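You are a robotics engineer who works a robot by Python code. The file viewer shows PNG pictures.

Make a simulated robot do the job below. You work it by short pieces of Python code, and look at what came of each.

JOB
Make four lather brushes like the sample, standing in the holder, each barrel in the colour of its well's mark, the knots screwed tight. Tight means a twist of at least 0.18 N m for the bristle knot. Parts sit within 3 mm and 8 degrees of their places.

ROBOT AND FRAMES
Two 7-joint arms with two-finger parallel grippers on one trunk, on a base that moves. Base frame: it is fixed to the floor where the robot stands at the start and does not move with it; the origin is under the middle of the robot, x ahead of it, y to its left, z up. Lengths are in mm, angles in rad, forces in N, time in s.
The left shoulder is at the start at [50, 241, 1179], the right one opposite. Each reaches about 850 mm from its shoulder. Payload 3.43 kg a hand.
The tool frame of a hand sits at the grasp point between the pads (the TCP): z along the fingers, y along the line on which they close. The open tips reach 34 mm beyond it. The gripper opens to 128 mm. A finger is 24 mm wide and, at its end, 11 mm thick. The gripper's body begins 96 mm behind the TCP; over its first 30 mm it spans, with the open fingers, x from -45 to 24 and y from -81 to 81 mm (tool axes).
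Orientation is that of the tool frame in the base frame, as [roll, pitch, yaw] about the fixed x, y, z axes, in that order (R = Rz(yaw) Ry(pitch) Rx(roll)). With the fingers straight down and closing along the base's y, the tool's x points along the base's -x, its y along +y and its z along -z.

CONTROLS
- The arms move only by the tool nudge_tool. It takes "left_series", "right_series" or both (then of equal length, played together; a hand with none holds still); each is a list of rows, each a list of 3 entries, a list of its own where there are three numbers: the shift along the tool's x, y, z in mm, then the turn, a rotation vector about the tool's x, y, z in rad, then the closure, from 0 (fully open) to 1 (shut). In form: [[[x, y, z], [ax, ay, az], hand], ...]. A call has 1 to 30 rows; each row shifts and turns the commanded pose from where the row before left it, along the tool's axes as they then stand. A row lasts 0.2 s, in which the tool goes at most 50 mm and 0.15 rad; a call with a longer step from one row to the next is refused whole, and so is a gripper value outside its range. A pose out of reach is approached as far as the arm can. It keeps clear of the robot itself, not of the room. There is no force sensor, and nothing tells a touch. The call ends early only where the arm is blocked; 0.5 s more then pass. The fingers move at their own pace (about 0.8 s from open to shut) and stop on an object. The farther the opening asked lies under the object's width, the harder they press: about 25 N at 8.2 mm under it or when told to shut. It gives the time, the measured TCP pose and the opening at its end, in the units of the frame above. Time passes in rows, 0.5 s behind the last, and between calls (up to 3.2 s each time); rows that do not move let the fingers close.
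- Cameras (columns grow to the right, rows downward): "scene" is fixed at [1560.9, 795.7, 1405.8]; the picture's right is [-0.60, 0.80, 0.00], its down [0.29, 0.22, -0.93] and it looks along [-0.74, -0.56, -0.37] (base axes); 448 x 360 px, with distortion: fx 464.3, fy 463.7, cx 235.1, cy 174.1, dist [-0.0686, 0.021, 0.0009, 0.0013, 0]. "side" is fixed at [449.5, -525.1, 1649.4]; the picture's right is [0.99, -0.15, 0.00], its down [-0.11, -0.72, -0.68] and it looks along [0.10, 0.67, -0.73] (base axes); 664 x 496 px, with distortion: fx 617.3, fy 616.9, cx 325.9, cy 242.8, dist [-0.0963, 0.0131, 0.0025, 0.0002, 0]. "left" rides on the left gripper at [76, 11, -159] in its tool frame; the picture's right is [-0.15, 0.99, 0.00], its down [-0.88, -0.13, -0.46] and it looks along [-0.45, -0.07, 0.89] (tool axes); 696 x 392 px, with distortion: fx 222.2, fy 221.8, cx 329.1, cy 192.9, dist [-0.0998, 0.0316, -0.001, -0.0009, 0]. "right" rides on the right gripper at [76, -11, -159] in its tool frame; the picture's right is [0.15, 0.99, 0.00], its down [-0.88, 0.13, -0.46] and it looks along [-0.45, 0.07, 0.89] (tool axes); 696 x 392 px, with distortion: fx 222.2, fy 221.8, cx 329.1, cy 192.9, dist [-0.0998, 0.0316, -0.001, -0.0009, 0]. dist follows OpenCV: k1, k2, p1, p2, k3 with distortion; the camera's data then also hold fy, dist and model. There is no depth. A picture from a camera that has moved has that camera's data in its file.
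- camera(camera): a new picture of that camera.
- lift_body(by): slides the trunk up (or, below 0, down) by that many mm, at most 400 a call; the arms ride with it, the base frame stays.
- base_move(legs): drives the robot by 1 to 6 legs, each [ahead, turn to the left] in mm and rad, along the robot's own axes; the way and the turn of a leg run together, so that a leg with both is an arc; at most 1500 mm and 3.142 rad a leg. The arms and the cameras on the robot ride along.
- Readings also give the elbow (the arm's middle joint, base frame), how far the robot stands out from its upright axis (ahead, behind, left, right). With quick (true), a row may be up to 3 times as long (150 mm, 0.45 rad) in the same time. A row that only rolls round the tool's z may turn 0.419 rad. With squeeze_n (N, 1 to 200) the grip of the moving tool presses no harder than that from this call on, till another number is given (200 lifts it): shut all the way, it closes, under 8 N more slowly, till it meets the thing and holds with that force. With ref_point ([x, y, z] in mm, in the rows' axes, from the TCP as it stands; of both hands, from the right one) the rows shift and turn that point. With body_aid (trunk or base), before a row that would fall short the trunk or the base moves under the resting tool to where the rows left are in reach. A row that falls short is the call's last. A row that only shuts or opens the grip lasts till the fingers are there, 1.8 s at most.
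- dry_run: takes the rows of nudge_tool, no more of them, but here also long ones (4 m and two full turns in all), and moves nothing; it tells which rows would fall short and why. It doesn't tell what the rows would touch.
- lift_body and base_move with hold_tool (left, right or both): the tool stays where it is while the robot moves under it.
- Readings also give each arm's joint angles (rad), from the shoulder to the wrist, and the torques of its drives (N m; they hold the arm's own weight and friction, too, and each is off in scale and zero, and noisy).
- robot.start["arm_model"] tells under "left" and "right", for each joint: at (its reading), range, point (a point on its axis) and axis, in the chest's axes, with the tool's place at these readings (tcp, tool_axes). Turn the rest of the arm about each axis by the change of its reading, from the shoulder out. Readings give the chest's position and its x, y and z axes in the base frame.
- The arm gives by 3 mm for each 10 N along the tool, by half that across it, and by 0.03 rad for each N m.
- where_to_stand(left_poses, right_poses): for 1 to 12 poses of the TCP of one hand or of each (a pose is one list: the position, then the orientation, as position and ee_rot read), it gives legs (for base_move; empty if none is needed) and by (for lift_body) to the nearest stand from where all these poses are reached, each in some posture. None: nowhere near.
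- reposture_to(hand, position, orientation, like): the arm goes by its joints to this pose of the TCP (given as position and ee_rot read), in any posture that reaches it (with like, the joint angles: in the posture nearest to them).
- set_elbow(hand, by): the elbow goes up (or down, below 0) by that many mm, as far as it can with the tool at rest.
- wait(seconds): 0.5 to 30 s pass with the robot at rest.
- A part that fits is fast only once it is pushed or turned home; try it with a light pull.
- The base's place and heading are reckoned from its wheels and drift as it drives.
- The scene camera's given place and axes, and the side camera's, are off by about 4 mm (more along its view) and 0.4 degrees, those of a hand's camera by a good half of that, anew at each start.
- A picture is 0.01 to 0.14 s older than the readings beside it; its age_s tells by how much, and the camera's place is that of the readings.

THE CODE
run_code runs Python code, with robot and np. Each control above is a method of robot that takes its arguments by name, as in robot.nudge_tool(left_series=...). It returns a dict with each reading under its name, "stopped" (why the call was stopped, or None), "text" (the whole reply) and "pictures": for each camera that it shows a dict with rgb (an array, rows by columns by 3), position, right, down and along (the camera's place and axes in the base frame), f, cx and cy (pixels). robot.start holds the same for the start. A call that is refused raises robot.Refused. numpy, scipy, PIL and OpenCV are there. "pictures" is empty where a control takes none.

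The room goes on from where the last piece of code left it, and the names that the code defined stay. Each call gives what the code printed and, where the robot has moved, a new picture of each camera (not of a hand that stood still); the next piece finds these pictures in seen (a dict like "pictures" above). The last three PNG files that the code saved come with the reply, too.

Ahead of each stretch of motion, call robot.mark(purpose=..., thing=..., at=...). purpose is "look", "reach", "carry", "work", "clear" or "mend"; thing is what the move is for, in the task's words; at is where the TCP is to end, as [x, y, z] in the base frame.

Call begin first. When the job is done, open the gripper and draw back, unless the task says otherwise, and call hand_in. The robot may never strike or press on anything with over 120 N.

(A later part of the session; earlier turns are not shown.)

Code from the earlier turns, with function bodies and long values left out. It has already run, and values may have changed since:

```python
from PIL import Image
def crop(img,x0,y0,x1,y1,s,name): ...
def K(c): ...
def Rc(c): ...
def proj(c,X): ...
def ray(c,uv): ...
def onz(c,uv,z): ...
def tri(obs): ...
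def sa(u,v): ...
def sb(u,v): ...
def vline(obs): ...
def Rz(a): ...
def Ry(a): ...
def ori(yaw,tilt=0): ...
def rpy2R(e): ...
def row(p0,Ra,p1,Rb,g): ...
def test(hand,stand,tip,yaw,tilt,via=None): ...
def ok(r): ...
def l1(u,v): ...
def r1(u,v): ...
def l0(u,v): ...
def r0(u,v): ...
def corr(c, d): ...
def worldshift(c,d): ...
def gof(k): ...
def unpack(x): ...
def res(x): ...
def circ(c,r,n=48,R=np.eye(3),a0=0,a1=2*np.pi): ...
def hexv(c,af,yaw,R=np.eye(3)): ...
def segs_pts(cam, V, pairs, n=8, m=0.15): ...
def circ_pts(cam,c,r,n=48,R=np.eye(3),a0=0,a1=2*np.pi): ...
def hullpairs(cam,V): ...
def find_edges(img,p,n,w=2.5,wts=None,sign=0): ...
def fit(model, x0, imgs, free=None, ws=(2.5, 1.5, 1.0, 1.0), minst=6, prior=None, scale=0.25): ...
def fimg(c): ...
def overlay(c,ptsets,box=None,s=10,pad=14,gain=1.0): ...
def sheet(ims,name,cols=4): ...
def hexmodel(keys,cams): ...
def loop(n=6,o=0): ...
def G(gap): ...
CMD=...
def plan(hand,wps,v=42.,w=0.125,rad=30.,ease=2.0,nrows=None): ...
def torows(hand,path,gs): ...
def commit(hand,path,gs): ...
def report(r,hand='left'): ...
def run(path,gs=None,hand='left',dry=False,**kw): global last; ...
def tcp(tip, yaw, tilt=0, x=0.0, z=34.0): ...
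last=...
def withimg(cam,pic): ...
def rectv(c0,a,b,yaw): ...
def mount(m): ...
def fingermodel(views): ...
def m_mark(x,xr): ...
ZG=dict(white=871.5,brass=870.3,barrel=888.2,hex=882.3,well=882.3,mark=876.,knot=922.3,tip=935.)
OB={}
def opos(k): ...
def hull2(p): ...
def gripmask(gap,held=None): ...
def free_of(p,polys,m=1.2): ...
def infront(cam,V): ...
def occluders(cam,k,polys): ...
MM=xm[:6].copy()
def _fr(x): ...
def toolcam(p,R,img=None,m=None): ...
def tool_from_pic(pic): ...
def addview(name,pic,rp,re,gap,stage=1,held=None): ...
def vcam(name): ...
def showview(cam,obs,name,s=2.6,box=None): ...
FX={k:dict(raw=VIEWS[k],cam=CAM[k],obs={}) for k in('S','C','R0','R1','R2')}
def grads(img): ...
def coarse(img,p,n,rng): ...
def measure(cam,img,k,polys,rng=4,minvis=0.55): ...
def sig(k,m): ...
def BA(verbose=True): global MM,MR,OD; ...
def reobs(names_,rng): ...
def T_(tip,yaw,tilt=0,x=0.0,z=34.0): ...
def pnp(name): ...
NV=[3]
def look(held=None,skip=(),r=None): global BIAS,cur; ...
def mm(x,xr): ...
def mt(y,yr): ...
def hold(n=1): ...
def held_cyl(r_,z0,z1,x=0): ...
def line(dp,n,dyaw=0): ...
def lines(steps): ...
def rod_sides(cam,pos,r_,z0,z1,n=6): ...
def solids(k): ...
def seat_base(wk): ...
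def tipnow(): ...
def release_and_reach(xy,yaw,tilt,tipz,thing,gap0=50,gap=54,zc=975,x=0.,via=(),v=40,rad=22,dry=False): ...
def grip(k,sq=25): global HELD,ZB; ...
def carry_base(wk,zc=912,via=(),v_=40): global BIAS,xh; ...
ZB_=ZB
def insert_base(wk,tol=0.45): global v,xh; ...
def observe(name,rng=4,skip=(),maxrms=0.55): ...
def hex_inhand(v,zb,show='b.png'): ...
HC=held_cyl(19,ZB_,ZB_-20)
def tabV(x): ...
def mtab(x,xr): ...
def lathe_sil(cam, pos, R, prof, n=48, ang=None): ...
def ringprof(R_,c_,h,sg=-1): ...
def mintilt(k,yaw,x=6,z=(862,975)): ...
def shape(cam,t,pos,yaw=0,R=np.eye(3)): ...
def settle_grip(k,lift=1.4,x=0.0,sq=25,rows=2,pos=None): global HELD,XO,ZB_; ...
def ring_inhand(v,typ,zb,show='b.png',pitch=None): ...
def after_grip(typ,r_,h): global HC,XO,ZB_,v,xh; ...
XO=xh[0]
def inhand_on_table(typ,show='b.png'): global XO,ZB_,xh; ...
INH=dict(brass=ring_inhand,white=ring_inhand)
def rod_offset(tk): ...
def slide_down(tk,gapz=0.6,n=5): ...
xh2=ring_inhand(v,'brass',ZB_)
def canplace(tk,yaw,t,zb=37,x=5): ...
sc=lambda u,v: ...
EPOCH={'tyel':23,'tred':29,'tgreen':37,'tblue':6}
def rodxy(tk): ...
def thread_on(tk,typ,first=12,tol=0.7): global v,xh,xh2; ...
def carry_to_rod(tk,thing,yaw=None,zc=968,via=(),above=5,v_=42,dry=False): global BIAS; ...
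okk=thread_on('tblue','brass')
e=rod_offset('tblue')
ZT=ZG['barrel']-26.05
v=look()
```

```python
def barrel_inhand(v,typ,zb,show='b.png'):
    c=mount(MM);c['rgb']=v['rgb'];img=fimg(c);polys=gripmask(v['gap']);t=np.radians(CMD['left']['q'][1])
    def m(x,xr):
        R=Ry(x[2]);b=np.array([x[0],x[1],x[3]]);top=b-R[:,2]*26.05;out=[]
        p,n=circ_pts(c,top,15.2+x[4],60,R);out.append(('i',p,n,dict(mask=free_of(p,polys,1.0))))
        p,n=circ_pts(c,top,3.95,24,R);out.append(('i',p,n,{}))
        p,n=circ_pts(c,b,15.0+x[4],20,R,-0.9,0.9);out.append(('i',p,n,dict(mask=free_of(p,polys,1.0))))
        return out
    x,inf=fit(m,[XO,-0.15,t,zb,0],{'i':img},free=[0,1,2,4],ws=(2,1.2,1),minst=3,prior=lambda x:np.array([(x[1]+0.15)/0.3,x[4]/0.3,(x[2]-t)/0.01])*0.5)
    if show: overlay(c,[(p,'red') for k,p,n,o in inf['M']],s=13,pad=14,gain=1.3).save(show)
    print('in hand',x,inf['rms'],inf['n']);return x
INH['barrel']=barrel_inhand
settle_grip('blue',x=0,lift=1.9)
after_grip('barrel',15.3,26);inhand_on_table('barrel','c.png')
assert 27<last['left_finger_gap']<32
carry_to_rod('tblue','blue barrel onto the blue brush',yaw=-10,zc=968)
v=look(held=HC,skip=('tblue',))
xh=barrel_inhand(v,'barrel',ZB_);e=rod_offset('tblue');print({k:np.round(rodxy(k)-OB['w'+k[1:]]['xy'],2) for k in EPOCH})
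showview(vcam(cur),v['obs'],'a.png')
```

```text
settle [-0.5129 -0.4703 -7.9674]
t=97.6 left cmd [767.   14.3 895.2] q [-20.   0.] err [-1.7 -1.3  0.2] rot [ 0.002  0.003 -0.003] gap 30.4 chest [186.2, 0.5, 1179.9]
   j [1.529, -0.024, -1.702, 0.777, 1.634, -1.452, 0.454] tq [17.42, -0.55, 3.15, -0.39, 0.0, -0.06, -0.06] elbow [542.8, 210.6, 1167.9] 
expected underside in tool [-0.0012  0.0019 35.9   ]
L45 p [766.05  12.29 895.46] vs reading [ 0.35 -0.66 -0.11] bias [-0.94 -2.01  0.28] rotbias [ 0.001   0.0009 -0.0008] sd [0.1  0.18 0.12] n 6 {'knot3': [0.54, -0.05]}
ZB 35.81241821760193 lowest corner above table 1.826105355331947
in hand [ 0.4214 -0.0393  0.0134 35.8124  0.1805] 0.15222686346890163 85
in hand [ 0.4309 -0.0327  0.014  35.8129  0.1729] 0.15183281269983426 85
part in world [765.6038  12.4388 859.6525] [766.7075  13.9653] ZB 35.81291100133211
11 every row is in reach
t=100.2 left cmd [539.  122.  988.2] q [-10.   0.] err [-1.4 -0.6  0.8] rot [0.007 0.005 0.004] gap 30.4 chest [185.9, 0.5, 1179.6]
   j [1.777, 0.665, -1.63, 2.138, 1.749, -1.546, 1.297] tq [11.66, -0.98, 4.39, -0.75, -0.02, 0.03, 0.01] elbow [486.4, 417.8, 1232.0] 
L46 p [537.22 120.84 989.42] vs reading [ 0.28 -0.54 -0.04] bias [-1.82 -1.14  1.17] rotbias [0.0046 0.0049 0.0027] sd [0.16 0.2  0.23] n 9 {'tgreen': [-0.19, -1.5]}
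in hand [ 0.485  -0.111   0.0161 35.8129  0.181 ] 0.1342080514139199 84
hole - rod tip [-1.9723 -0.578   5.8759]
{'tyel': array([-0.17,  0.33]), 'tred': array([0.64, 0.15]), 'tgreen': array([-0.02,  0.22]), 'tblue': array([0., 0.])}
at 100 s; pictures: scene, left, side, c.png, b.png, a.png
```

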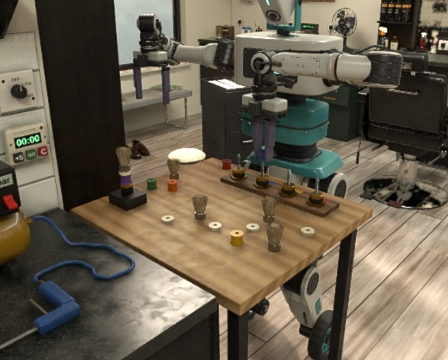

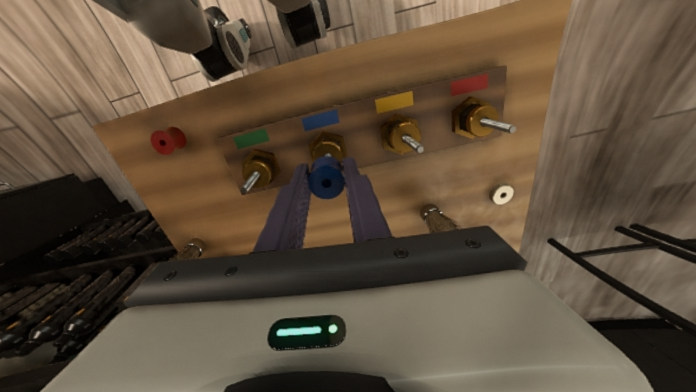

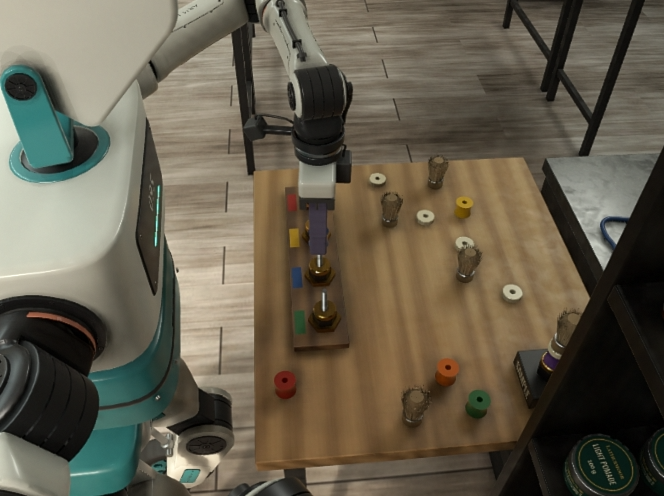

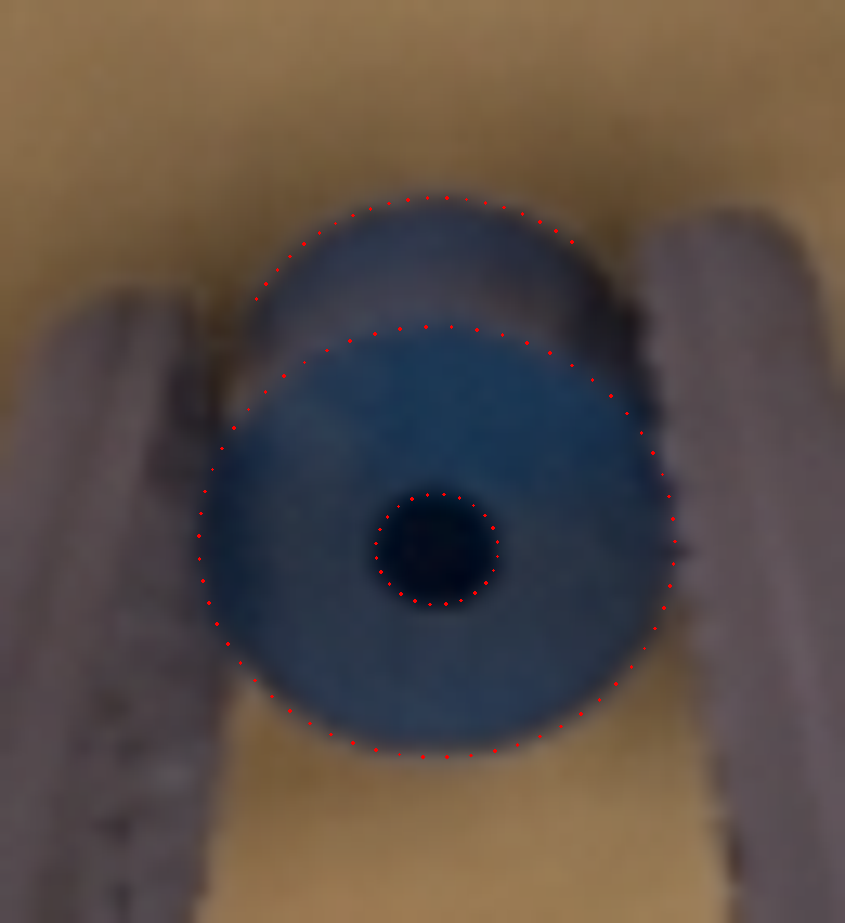

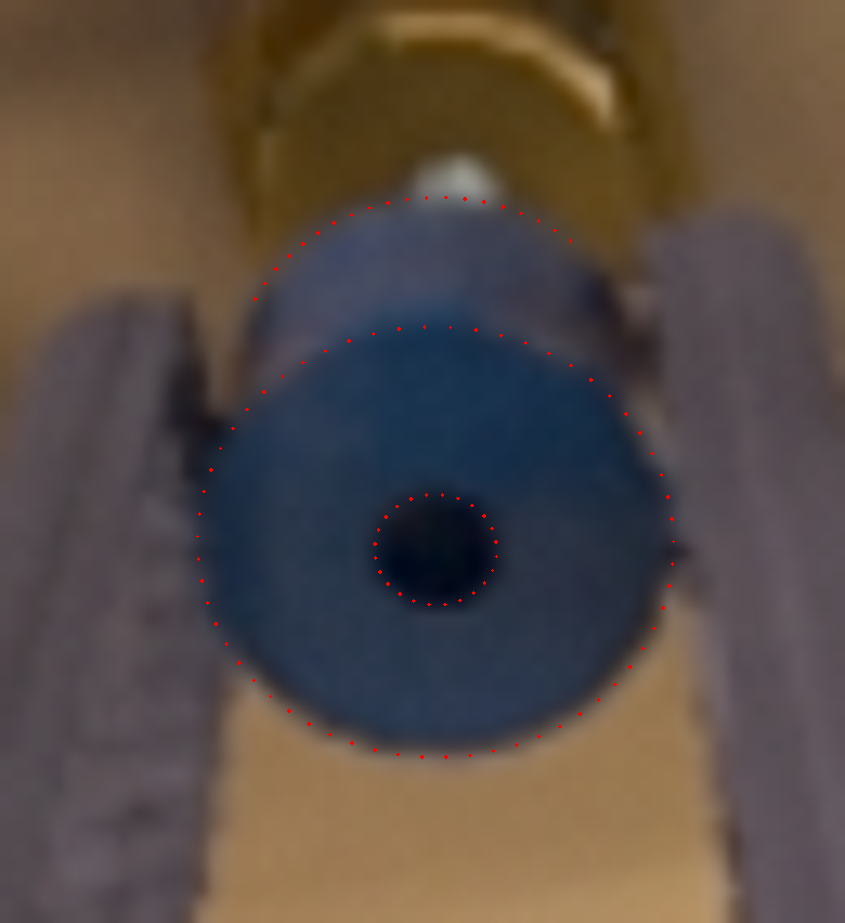

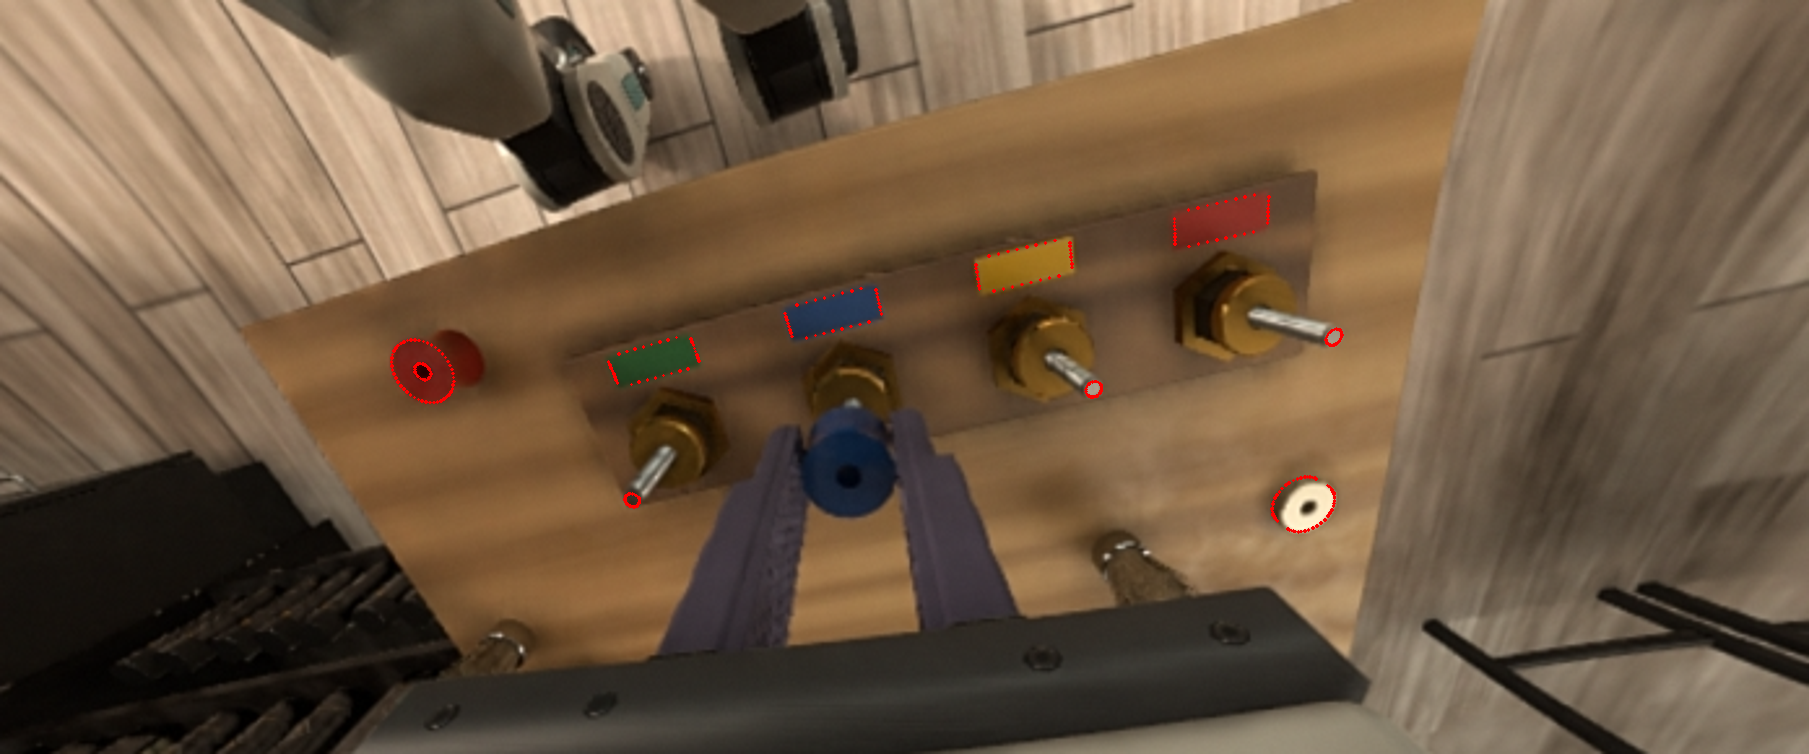

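```python
okk=thread_on('tblue','barrel',first=11);print(okk)
```

```text
hole - rod tip [-1.9723 -0.578   5.8759]
t=100.7 left cmd [540.5 122.4 984.6] q [-10.   0.] err [-1.1 -0.8  1.3] rot [0.003 0.004 0.003] gap 30.4 chest [185.6, 0.7, 1179.6]
   j [1.77, 0.667, -1.635, 2.136, 1.738, -1.541, 1.292] tq [11.68, -0.1, 4.58, -0.79, 0.01, 0.04, -0.04] elbow [489.9, 415.9, 1228.6] 
L47 p [538.8  121.42 986.18] vs reading [ 0.04 -0.02  0.59] bias [-1.72 -1.    1.61] rotbias [0.0038 0.0038 0.0017] sd [0.16 0.19 0.22] n 9 {'tgreen': [-0.13, 0.53]}
hole - rod tip [-0.3501 -0.0331  2.6368]
t=101.6 left cmd [540.7 122.4 973.9] q [-10.   0.] err [-0.4 -0.6 -0.9] rot [0.003 0.004 0.003] gap 30.4 chest [185.7, 0.6, 1179.6]
   j [1.745, 0.661, -1.653, 2.131, 1.705, -1.524, 1.292] tq [12.2, -0.79, 4.73, -1.03, -0.12, 0.05, -0.01] elbow [488.1, 417.8, 1222.5] 
L48 p [540.69 120.59 973.71] vs reading [ 0.09 -0.61  0.21] bias [-0.01 -1.84 -0.22] rotbias [0.0037 0.005  0.0021] sd [0.15 0.2  0.22] n 9 {'myel': [-0.82, 0.24]}
in hand [ 0.7273 -0.0688  0.0274 35.8129  0.1911] 0.1439554932283784 85
hole - rod tip [ 1.4934 -0.8637 -9.8287]
hole - rod tip [ 1.4934 -0.8637 -9.8287]
t=102.7 left cmd [539.7 123.  939.7] q [-10.   0.] err [ 1.1 -0.5  0.7] rot [0.003 0.004 0.003] gap 30.4 chest [185.7, 0.6, 1179.6]
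   j [1.679, 0.663, -1.698, 2.142, 1.616, -1.478, 1.3] tq [12.41, -0.12, 4.74, -0.03, -0.1, 0.03, 0.0] elbow [492.8, 416.0, 1204.8] 
L49 p [539.96 121.43 940.59] vs reading [-0.78 -0.2  -0.66] bias [ 0.3  -1.61  0.86] rotbias [0.0036 0.0042 0.002 ] sd [0.12 0.16 0.17] n 9 {'myel': [-0.89, 0.03]}
in hand [ 0.9747 -0.0094  0.0365 35.8129  0.2367] 0.22709366573080073 78
hole - rod tip [  0.7877  -0.0265 -42.9523]
underside z 904.7795949974673 expected 903.2
True
at 103 s; pictures: scene, left, side, b.png, c.png
```

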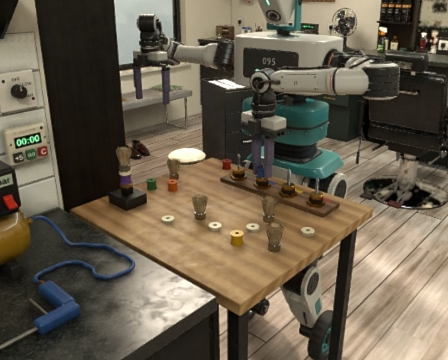

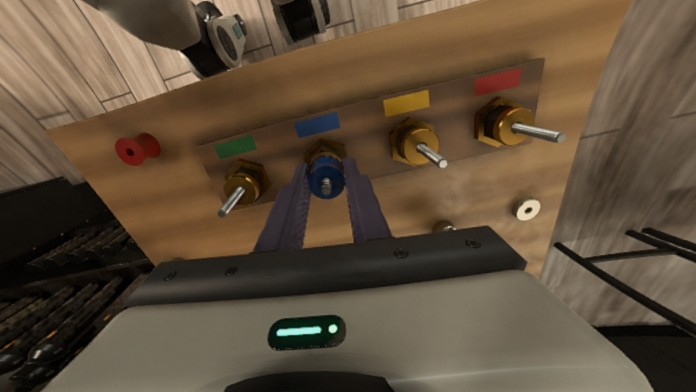

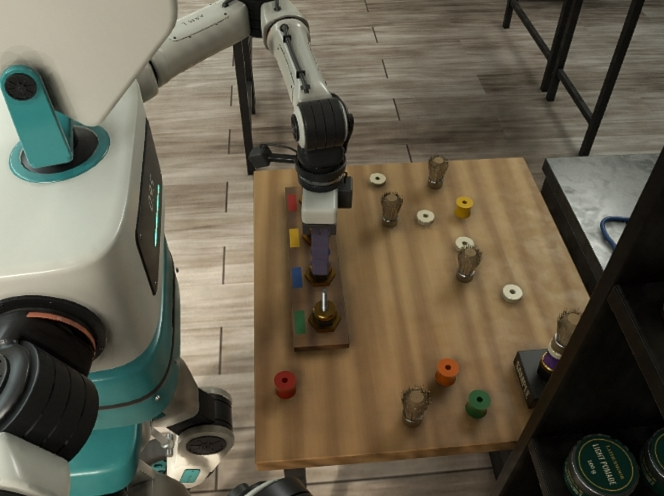

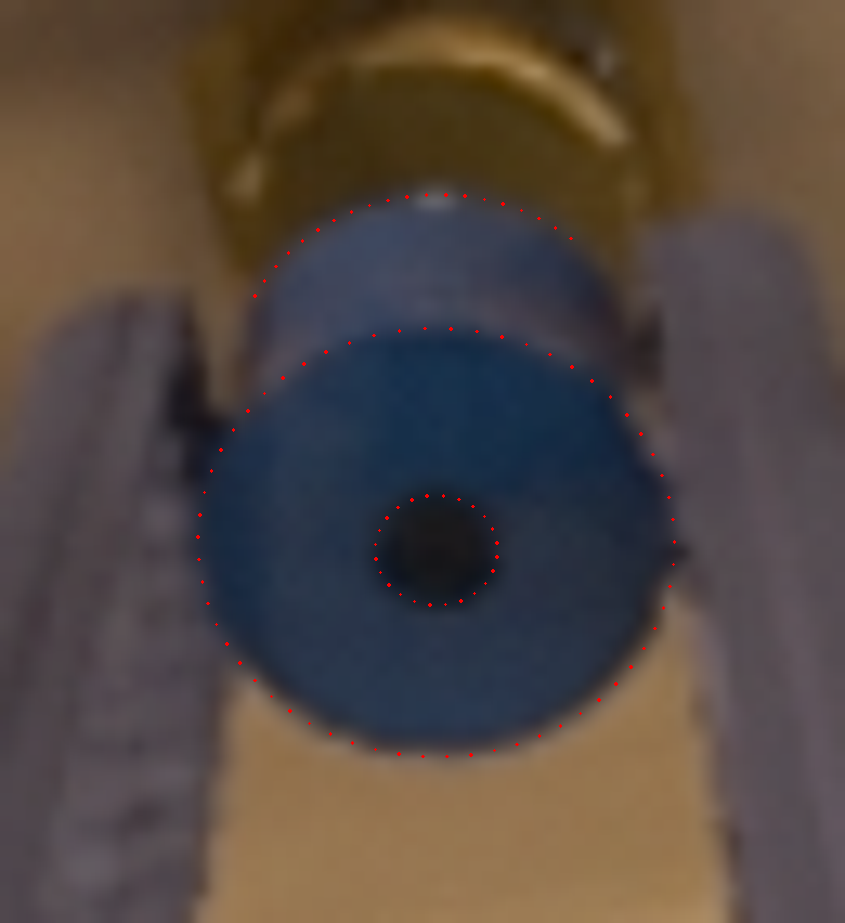

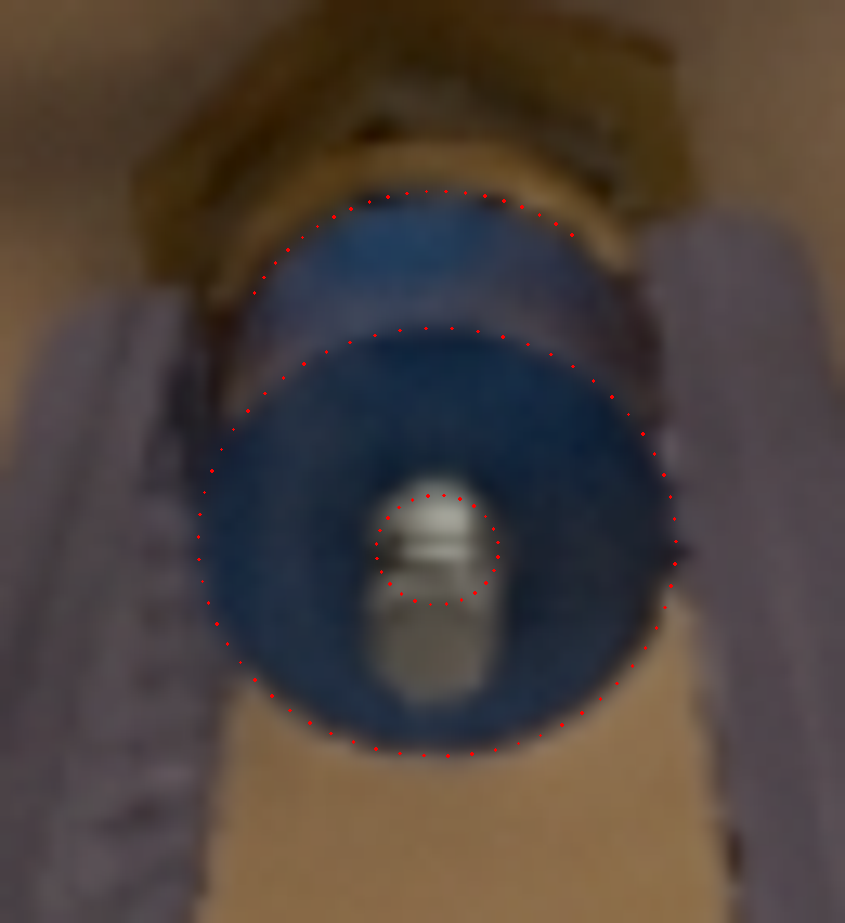

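```python
OB['tblue']['top']=929.4
BIAS=np.array([-1.0,-0.8,0.3])
r=release_and_reach(OB['green']['xy'],-45,11,ZT+13,'green barrel',gap0=54,gap=54,x=3,zc=968)
v=look()
print(v['R'].T@(opos('green')-v['p']))
showview(vcam(cur),v['obs'],'a.png')
```

```text
t=103.9 left cmd [539.7 123.  939.7] q [-10.   0.] err [ 0.6 -0.2  1.7] rot [-0.004 -0.001  0.001] gap 53.3 chest [185.7, 0.6, 1179.6]
   j [1.679, 0.672, -1.698, 2.147, 1.609, -1.471, 1.299] tq [12.5, -0.81, 4.49, -0.08, 0.01, -0.03, 0.01] elbow [489.5, 419.1, 1204.0] 
t=107.1 left cmd [ 719.7 -140.6  906.3] q [-45.  11.] err [ 1.  -2.5 -1.8] rot [0.003 0.004 0.003] gap 53.3 chest [185.9, -0.1, 1178.7]
   j [1.531, -0.265, -1.676, 0.806, 1.553, -1.297, 0.302] tq [15.89, -0.77, 3.36, -0.23, -0.08, 0.23, 0.0] elbow [528.9, 140.7, 1165.0] 
L50 p [ 720.84 -143.87  905.45] vs reading [-0.16 -0.7   0.63] bias [ 1.18 -3.27 -0.85] rotbias [0.0032 0.0037 0.0029] sd [0.15 0.12 0.27] n 3 {}
[ 3.4253  0.2157 19.4523]
at 107 s; pictures: scene, left, side, a.png
```

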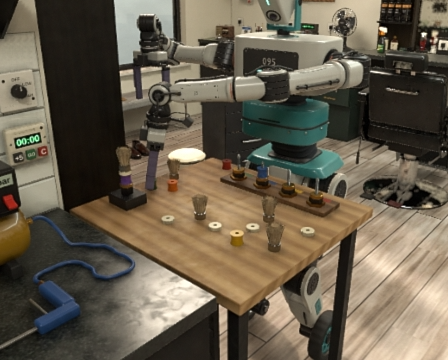

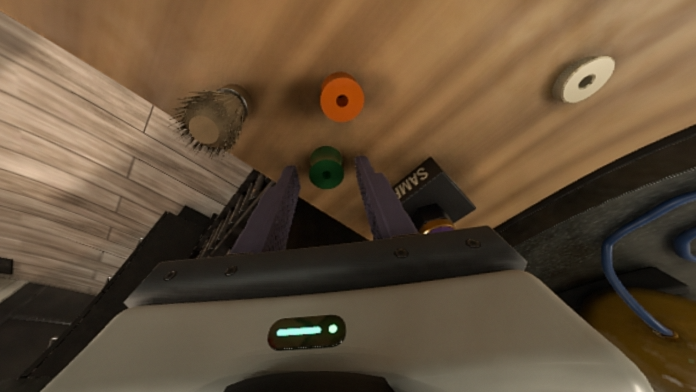

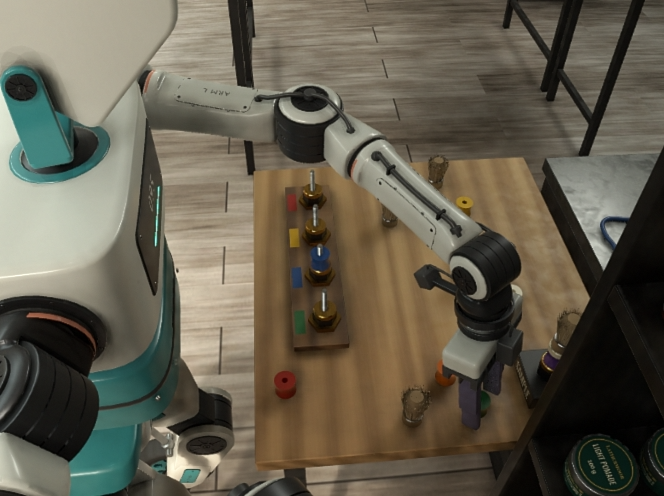

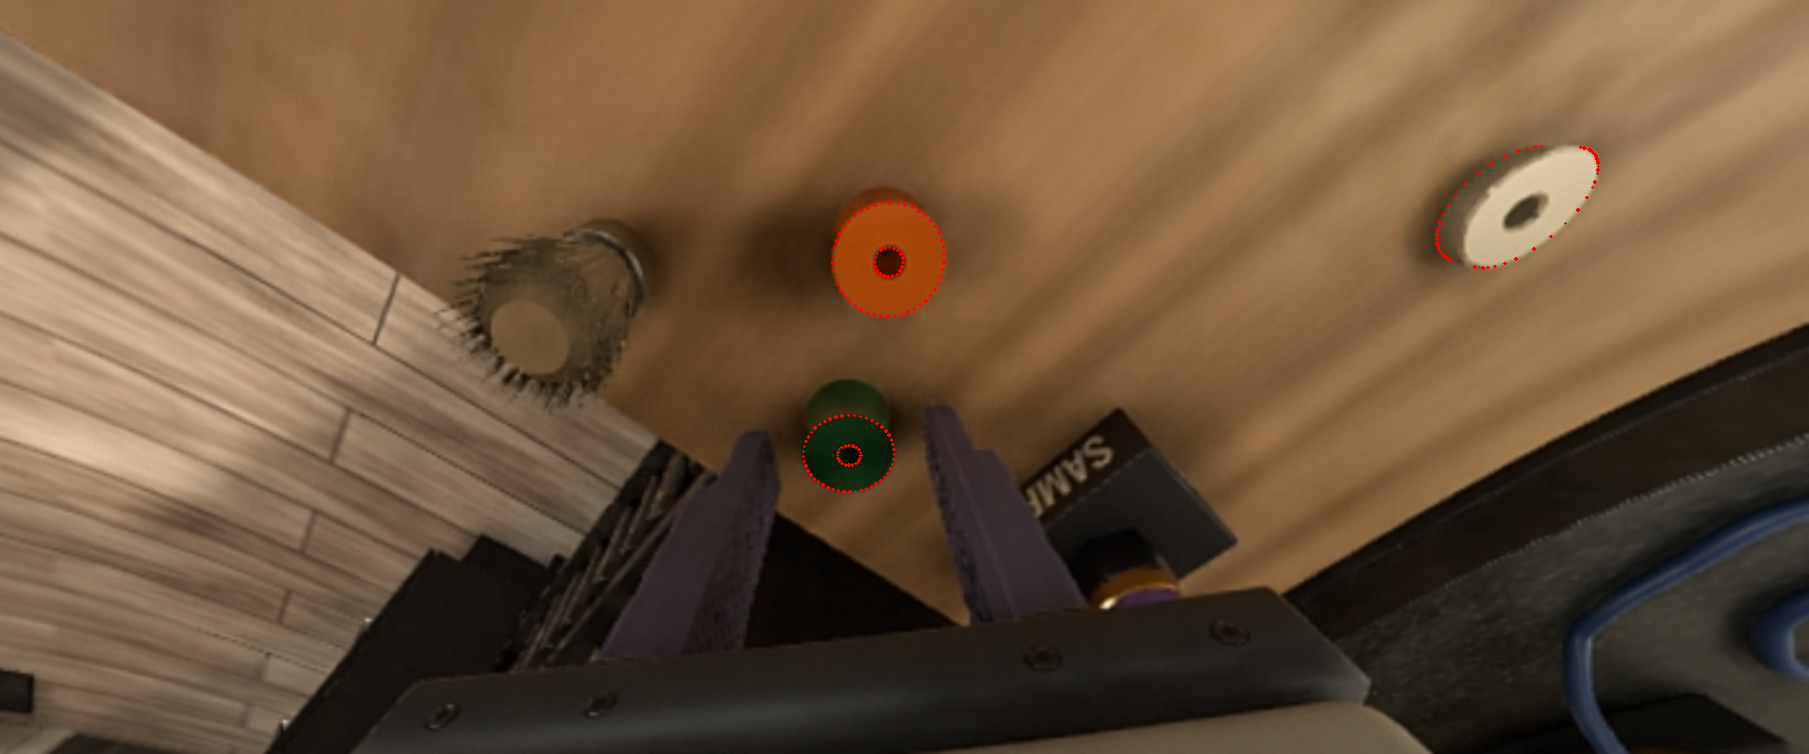

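```python
def stackview(tk_list=('tgreen','tblue','tyel','tred'),name='a.png',pics=None):
    pics=pics or seen;ims=[]
    for key,cn,s in(('S','side',7),('C','scene',10)):
        c=withimg(FX[key]['cam'],pics[cn]);sets=[]
        for tk in tk_list:
            w=OB['w'+tk[1:]]['xy']
            for z,r_,col in((903.2,17,'cyan'),(929.3,15.2,'red'),(939.5,16,'lime'),(947.7,3,'red')): sets.append((proj(c,circ([*w,z],r_,16)),col))
        allp=np.vstack([p for p,_ in sets]);ims.append(overlay(c,sets,box=(int(allp[:,0].min()-16),int(allp[:,1].min()-28),int(allp[:,0].max()+16),int(allp[:,1].max()+20)),s=s,gain=1.3))
    o=Image.new('RGB',(ims[0].width+ims[1].width,max(i.height for i in ims)));o.paste(ims[0],(0,0));o.paste(ims[1],(ims[0].width,0))
    o.thumbnail((1900,1500));o.save(name)
stackview()
```

```text
at 107 s; pictures: a.png
```

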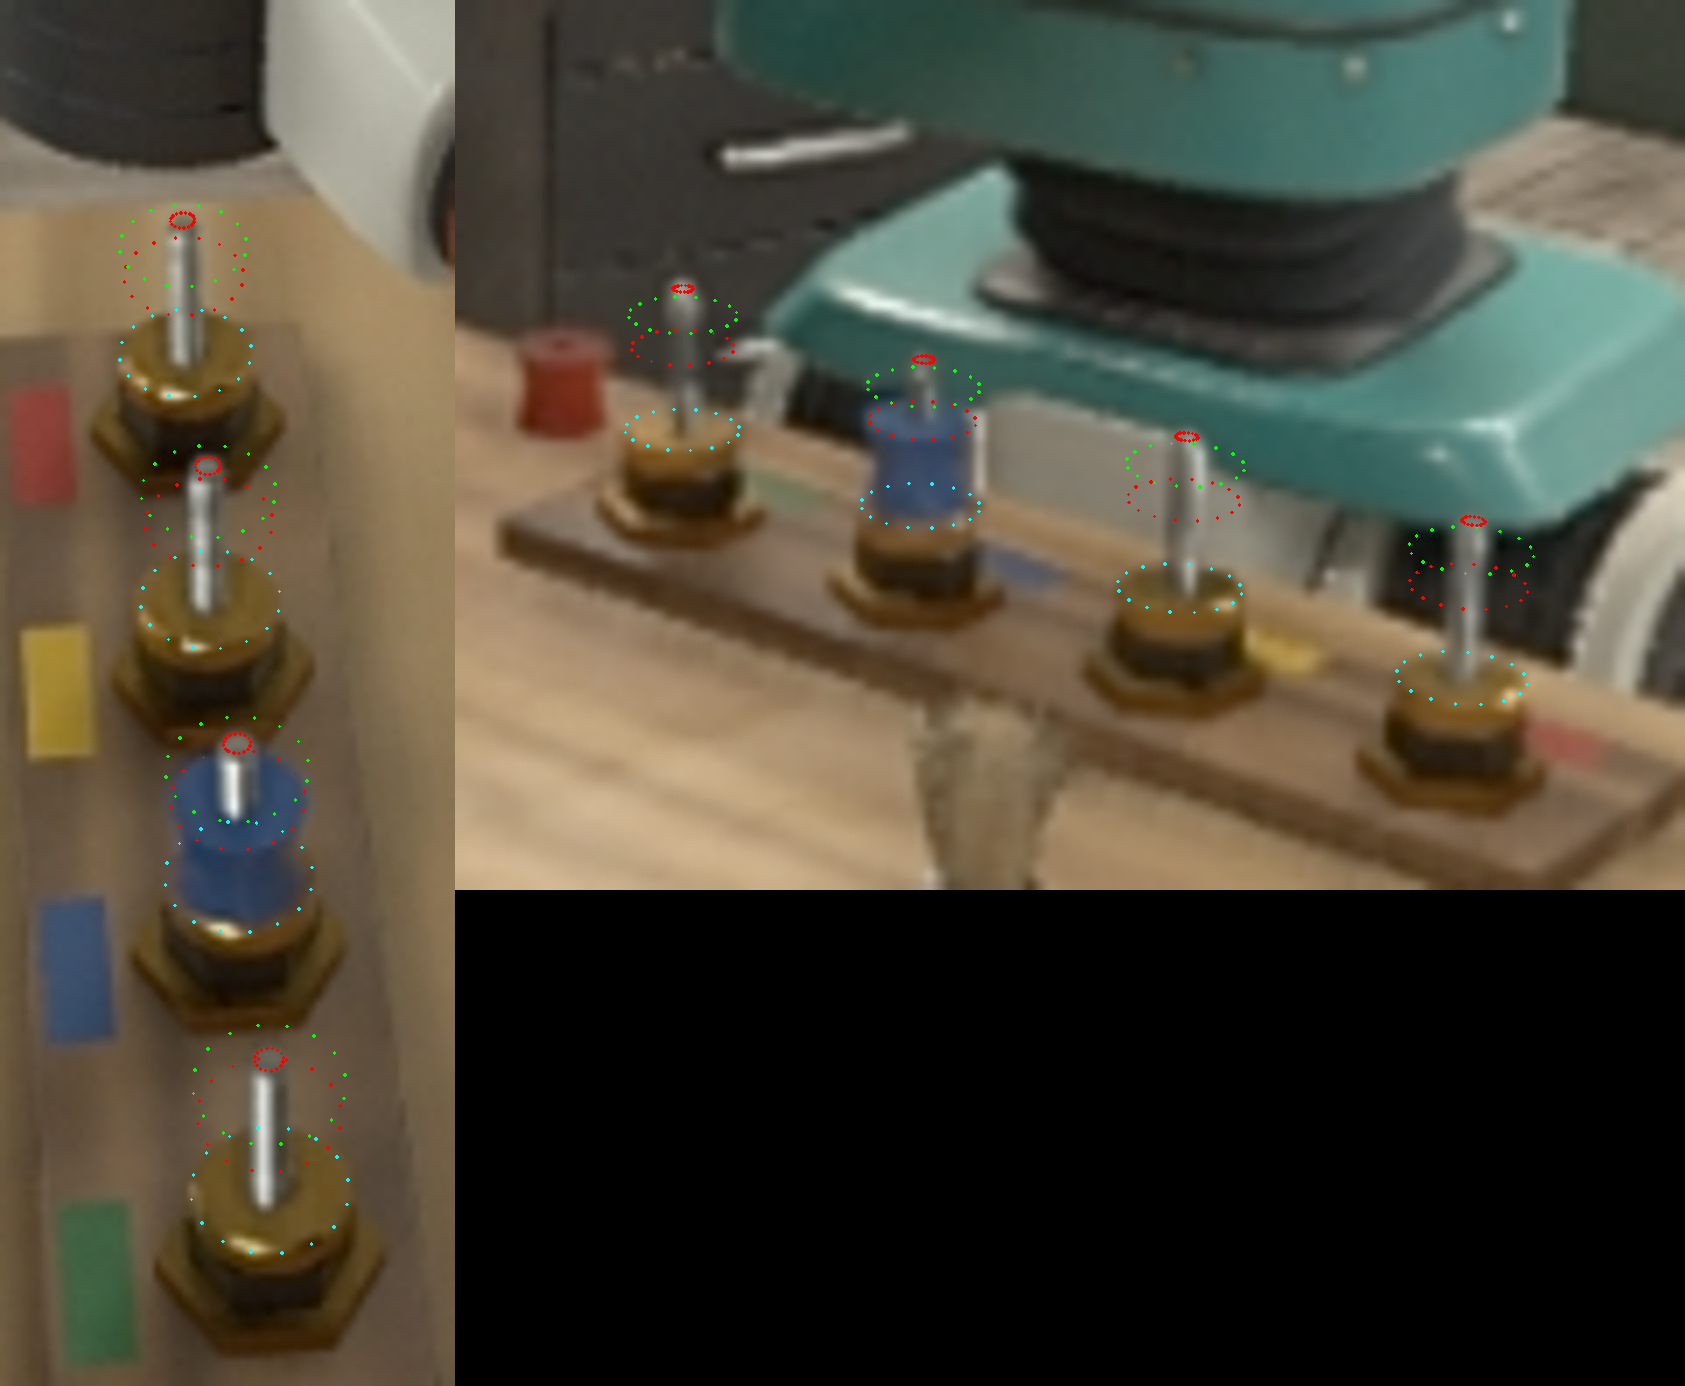

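```python
settle_grip('green',x=5,lift=1.3)
after_grip('barrel',15.3,26);inhand_on_table('barrel',None)
assert 27<last['left_finger_gap']<32
carry_to_rod('tgreen','green barrel onto the green brush',yaw=-22,zc=968)
v=look(held=HC,skip=('tgreen',))
xh=barrel_inhand(v,'barrel',ZB_);e=rod_offset('tgreen');print({k:np.round(rodxy(k)-OB['w'+k[1:]]['xy'],2) for k in EPOCH})
showview(vcam(cur),v['obs'],'a.png')
```

```text
settle [-0.6658  0.9744 -8.8277]
t=108.7 left cmd [ 719.  -139.6  897.5] q [-45.  11.] err [-0.1 -3.3  0.7] rot [0.003 0.002 0.002] gap 30.4 chest [185.8, -0.0, 1178.7]
   j [1.518, -0.26, -1.681, 0.815, 1.541, -1.286, 0.305] tq [15.6, -1.31, 3.27, -0.06, -0.02, 0.17, -0.03] elbow [530.9, 142.9, 1159.6] 
expected underside in tool [ 5.4903  0.0011 36.5897]
L51 p [ 720.24 -142.7   898.4 ] vs reading [ 0.28 -0.24 -0.24] bias [ 1.25 -3.08  0.92] rotbias [0.0034 0.0016 0.0026] sd [0.18 0.12 0.3 ] n 3 {}
ZB 38.394487302115756 lowest corner above table 3.0970252261316773
in hand [ 5.8791 -0.0746  0.203  38.3945  0.2302] 0.14464827040171682 84
in hand [ 5.9164 -0.0606  0.2033 38.3203  0.2238] 0.14045562744369686 84
part in world [ 721.2028 -143.6695  859.6524] [ 721.1653 -143.8961] ZB 38.31320963132091
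11 every row is in reach
t=111.3 left cmd [530.6  33.  991.2] q [-22.  11.] err [-1.4  0.2  0.5] rot [ 0.002  0.001 -0.006] gap 30.4 chest [185.6, 0.4, 1176.7]
   j [1.81, 0.415, -1.62, 2.171, 1.593, -1.45, 1.372] tq [11.88, -0.26, 4.62, -1.38, -0.16, 0.05, -0.04] elbow [516.5, 349.6, 1246.2] 
L52 p [529.56  32.77 992.69] vs reading [0.09 0.09 0.04] bias [-1.03 -0.27  1.52] rotbias [ 0.0024  0.0015 -0.0052] sd [0.17 0.18 0.26] n 11 {}
in hand [ 5.9497 -0.0486  0.1997 38.3132  0.2785] 0.11399340431007376 84
hole - rod tip [-1.0359  0.2894  6.2113]
{'tyel': array([-0.15,  0.33]), 'tred': array([0.65, 0.14]), 'tgreen': array([-0.02,  0.24]), 'tblue': array([0.37, 0.19])}
at 111 s; pictures: scene, left, side, b.png, a.png
```

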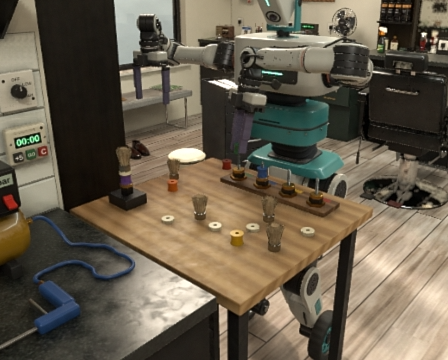

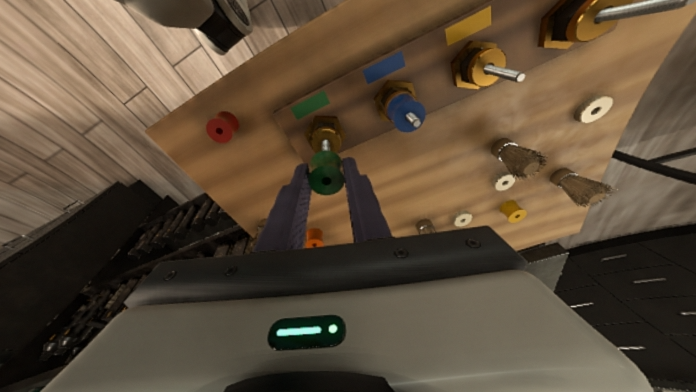

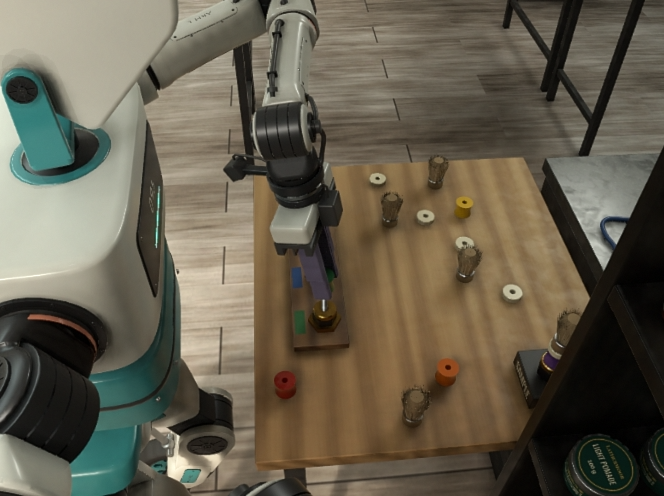

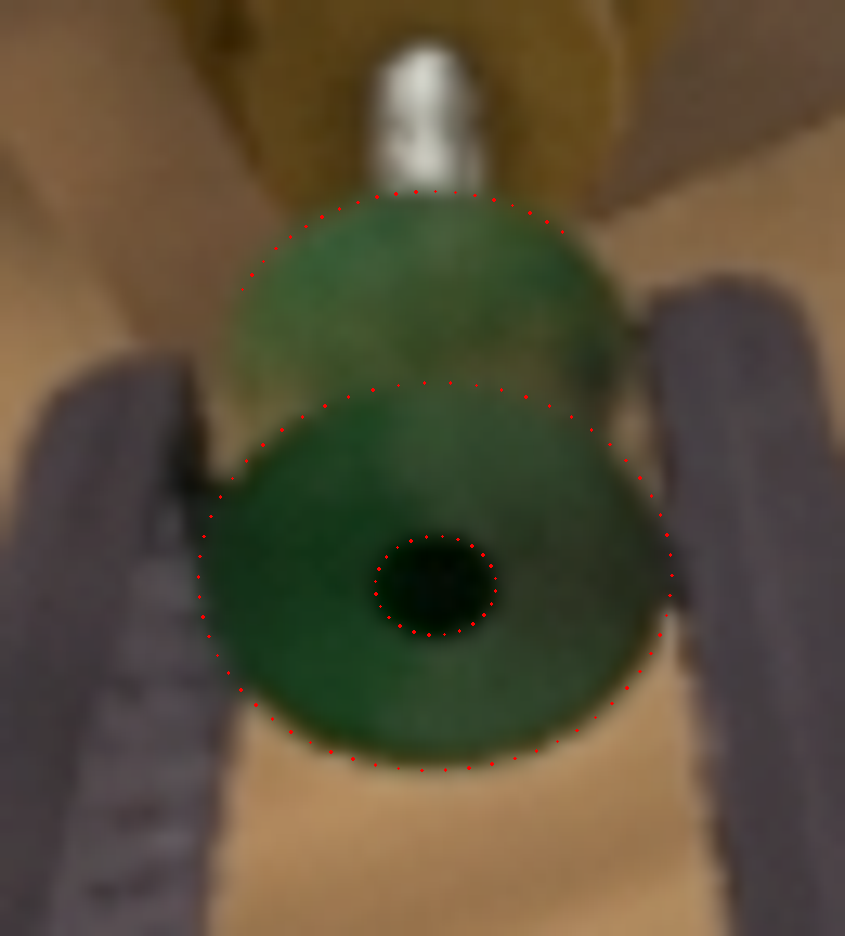

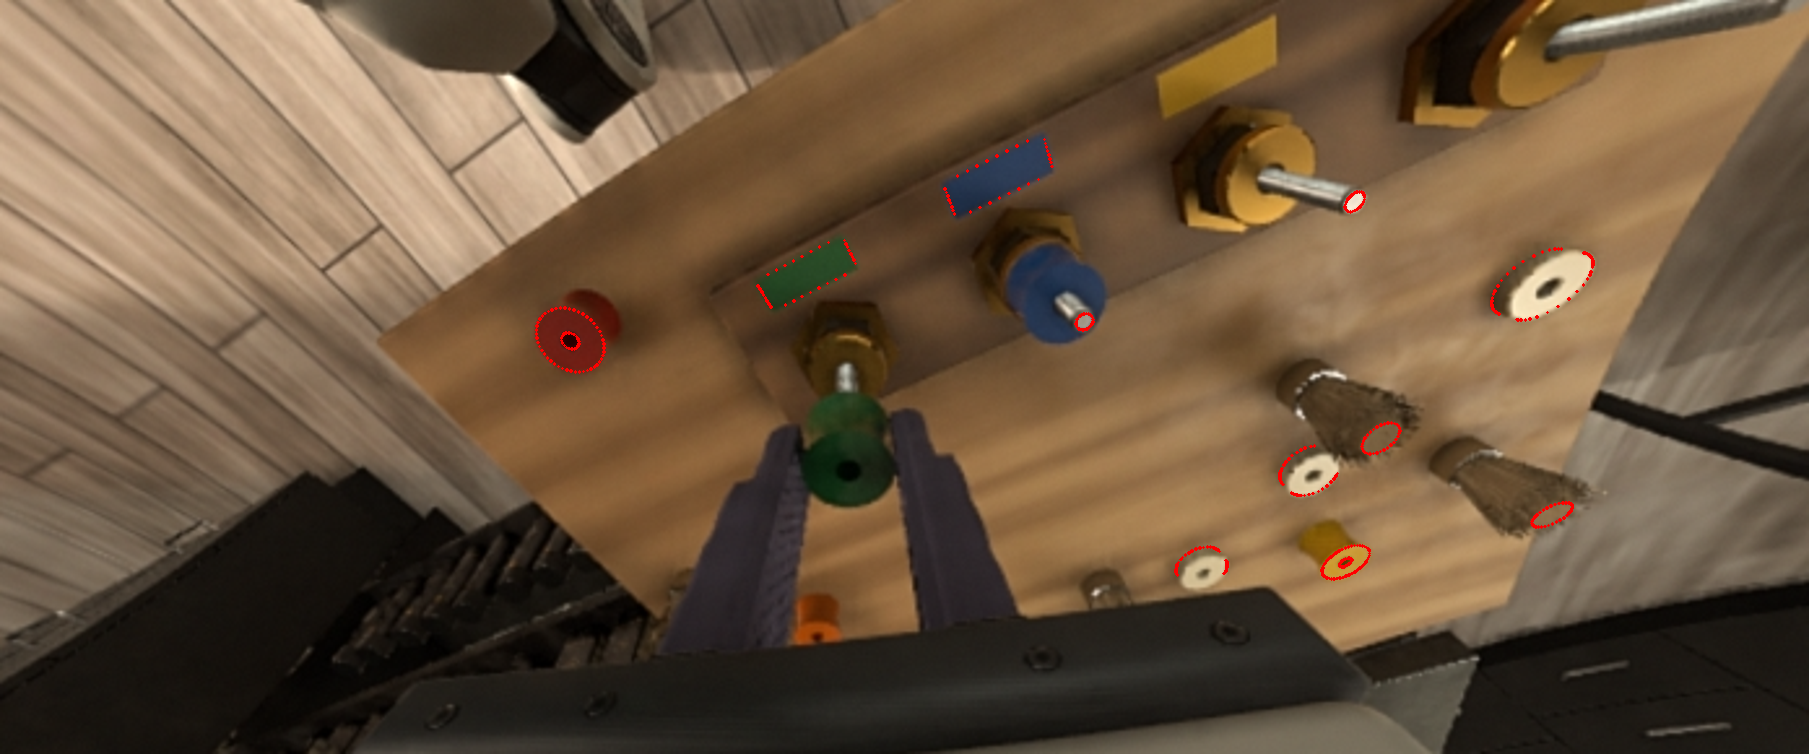

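```python
def thread_on(tk,typ,first=12,tol=0.7):
    global v,xh,xh2
    for it in range(3):
        e=rod_offset(tk)
        if (np.hypot(*e[:2])<tol and e[2]<4) or (it>0 and np.hypot(*e[:2])<1.1): break
        run(lines([((-e[0]*0.7,-e[1]*0.7,min(0,2.0-e[2])),1)]))
        v=look(held=HC,skip=(tk,))
    else:
        e=rod_offset(tk)
        if np.hypot(*e[:2])>1.2: print('NOT ALIGNED');return False
    dz=-(e[2]+first-3)
    pa=lines([((0,0,dz),3)]);pa=[(p+np.array([-e[0],-e[1],0])*0.4,R,q) for p,R,q in pa]
    run(pa)
    v=look(held=HC,skip=(tk,));xh2=INH[typ](v,typ,ZB_,'b.png');e=rod_offset(tk)
    if abs(xh2[0]-xh[0])>0.8 or e[2]>-(first-3)+2.5: print('CHECK: shifted or held up');return False
    if ZG['tip']+e[2]-OB[tk]['top']>1.3:
        slide_down(tk,gapz=0.3,n=max(2,int(np.ceil((ZG['tip']+e[2]-OB[tk]['top'])/9))))
        v=look(held=HC,skip=(tk,));xh2=INH[typ](v,typ,ZB_,'c.png');e=rod_offset(tk)
    print('underside z',ZG['tip']+e[2],'expected',OB[tk]['top'])
    EPOCH[tk]=NV[0]-1
    return True
okk=thread_on('tgreen','barrel',first=11);print(okk)
```

```text
hole - rod tip [-1.0359  0.2894  6.2113]
t=111.9 left cmd [531.3  32.8 987. ] q [-22.  11.] err [-1.4 -1.2 -0.4] rot [ 0.002 -0.001  0.004] gap 30.4 chest [185.5, 0.6, 1176.8]
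   j [1.801, 0.41, -1.63, 2.168, 1.578, -1.445, 1.386] tq [11.61, 0.73, 4.15, -1.01, -0.26, 0.1, -0.04] elbow [520.0, 345.6, 1242.3] 
L53 p [530.31  31.81 987.39] vs reading [-0.35 -0.29  0.9 ] bias [-1.   -1.03  0.43] rotbias [ 0.002  -0.0001  0.0044] sd [0.16 0.17 0.24] n 12 {'tblue': [0.29, -0.59]}
hole - rod tip [-0.2179 -0.6787  0.9141]
t=112.8 left cmd [531.4  33.1 978. ] q [-22.  11.] err [ 1.  -0.7 -0.2] rot [0.003 0.001 0.004] gap 30.4 chest [185.5, 0.5, 1176.8]
   j [1.782, 0.412, -1.648, 2.168, 1.55, -1.433, 1.382] tq [11.99, -0.41, 4.48, -1.4, -0.16, -0.09, -0.04] elbow [522.3, 346.2, 1238.1] 
L54 p [532.39  32.42 977.71] vs reading [ 0.16 -0.32 -0.34] bias [ 1.   -0.68 -0.34] rotbias [0.0026 0.0019 0.0035] sd [0.16 0.18 0.25] n 10 {}
in hand [ 5.8268 -0.0364  0.1954 38.3132  0.2565] 0.1481166933044299 84
hole - rod tip [ 1.7903 -0.0394 -8.7754]
hole - rod tip [ 1.7903 -0.0394 -8.7754]
t=114.1 left cmd [530.1  33.1 942.6] q [-22.  11.] err [ 0.6 -1.1 -2.5] rot [0.003 0.001 0.004] gap 30.4 chest [185.5, 0.5, 1176.8]
   j [1.716, 0.4, -1.712, 2.178, 1.443, -1.395, 1.417] tq [12.17, 0.48, 4.71, -0.39, -0.16, 0.0, -0.06] elbow [526.5, 340.1, 1214.2] 
L55 p [530.29  31.63 942.08] vs reading [-0.41 -0.06  0.95] bias [ 0.15 -1.5  -0.51] rotbias [0.0026 0.0017 0.004 ] sd [0.13 0.13 0.19] n 11 {'knot1': [-0.51, 0.48], 'tblue': [0.15, -0.53]}
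in hand [ 5.9089 -0.0251  0.2052 38.3132  0.303 ] 0.17931204494970335 71
hole - rod tip [ -0.3049  -0.8331 -44.3985]
underside z 903.3334324582472 expected 903.2
True
at 114 s; pictures: scene, left, side, b.png, c.png
```

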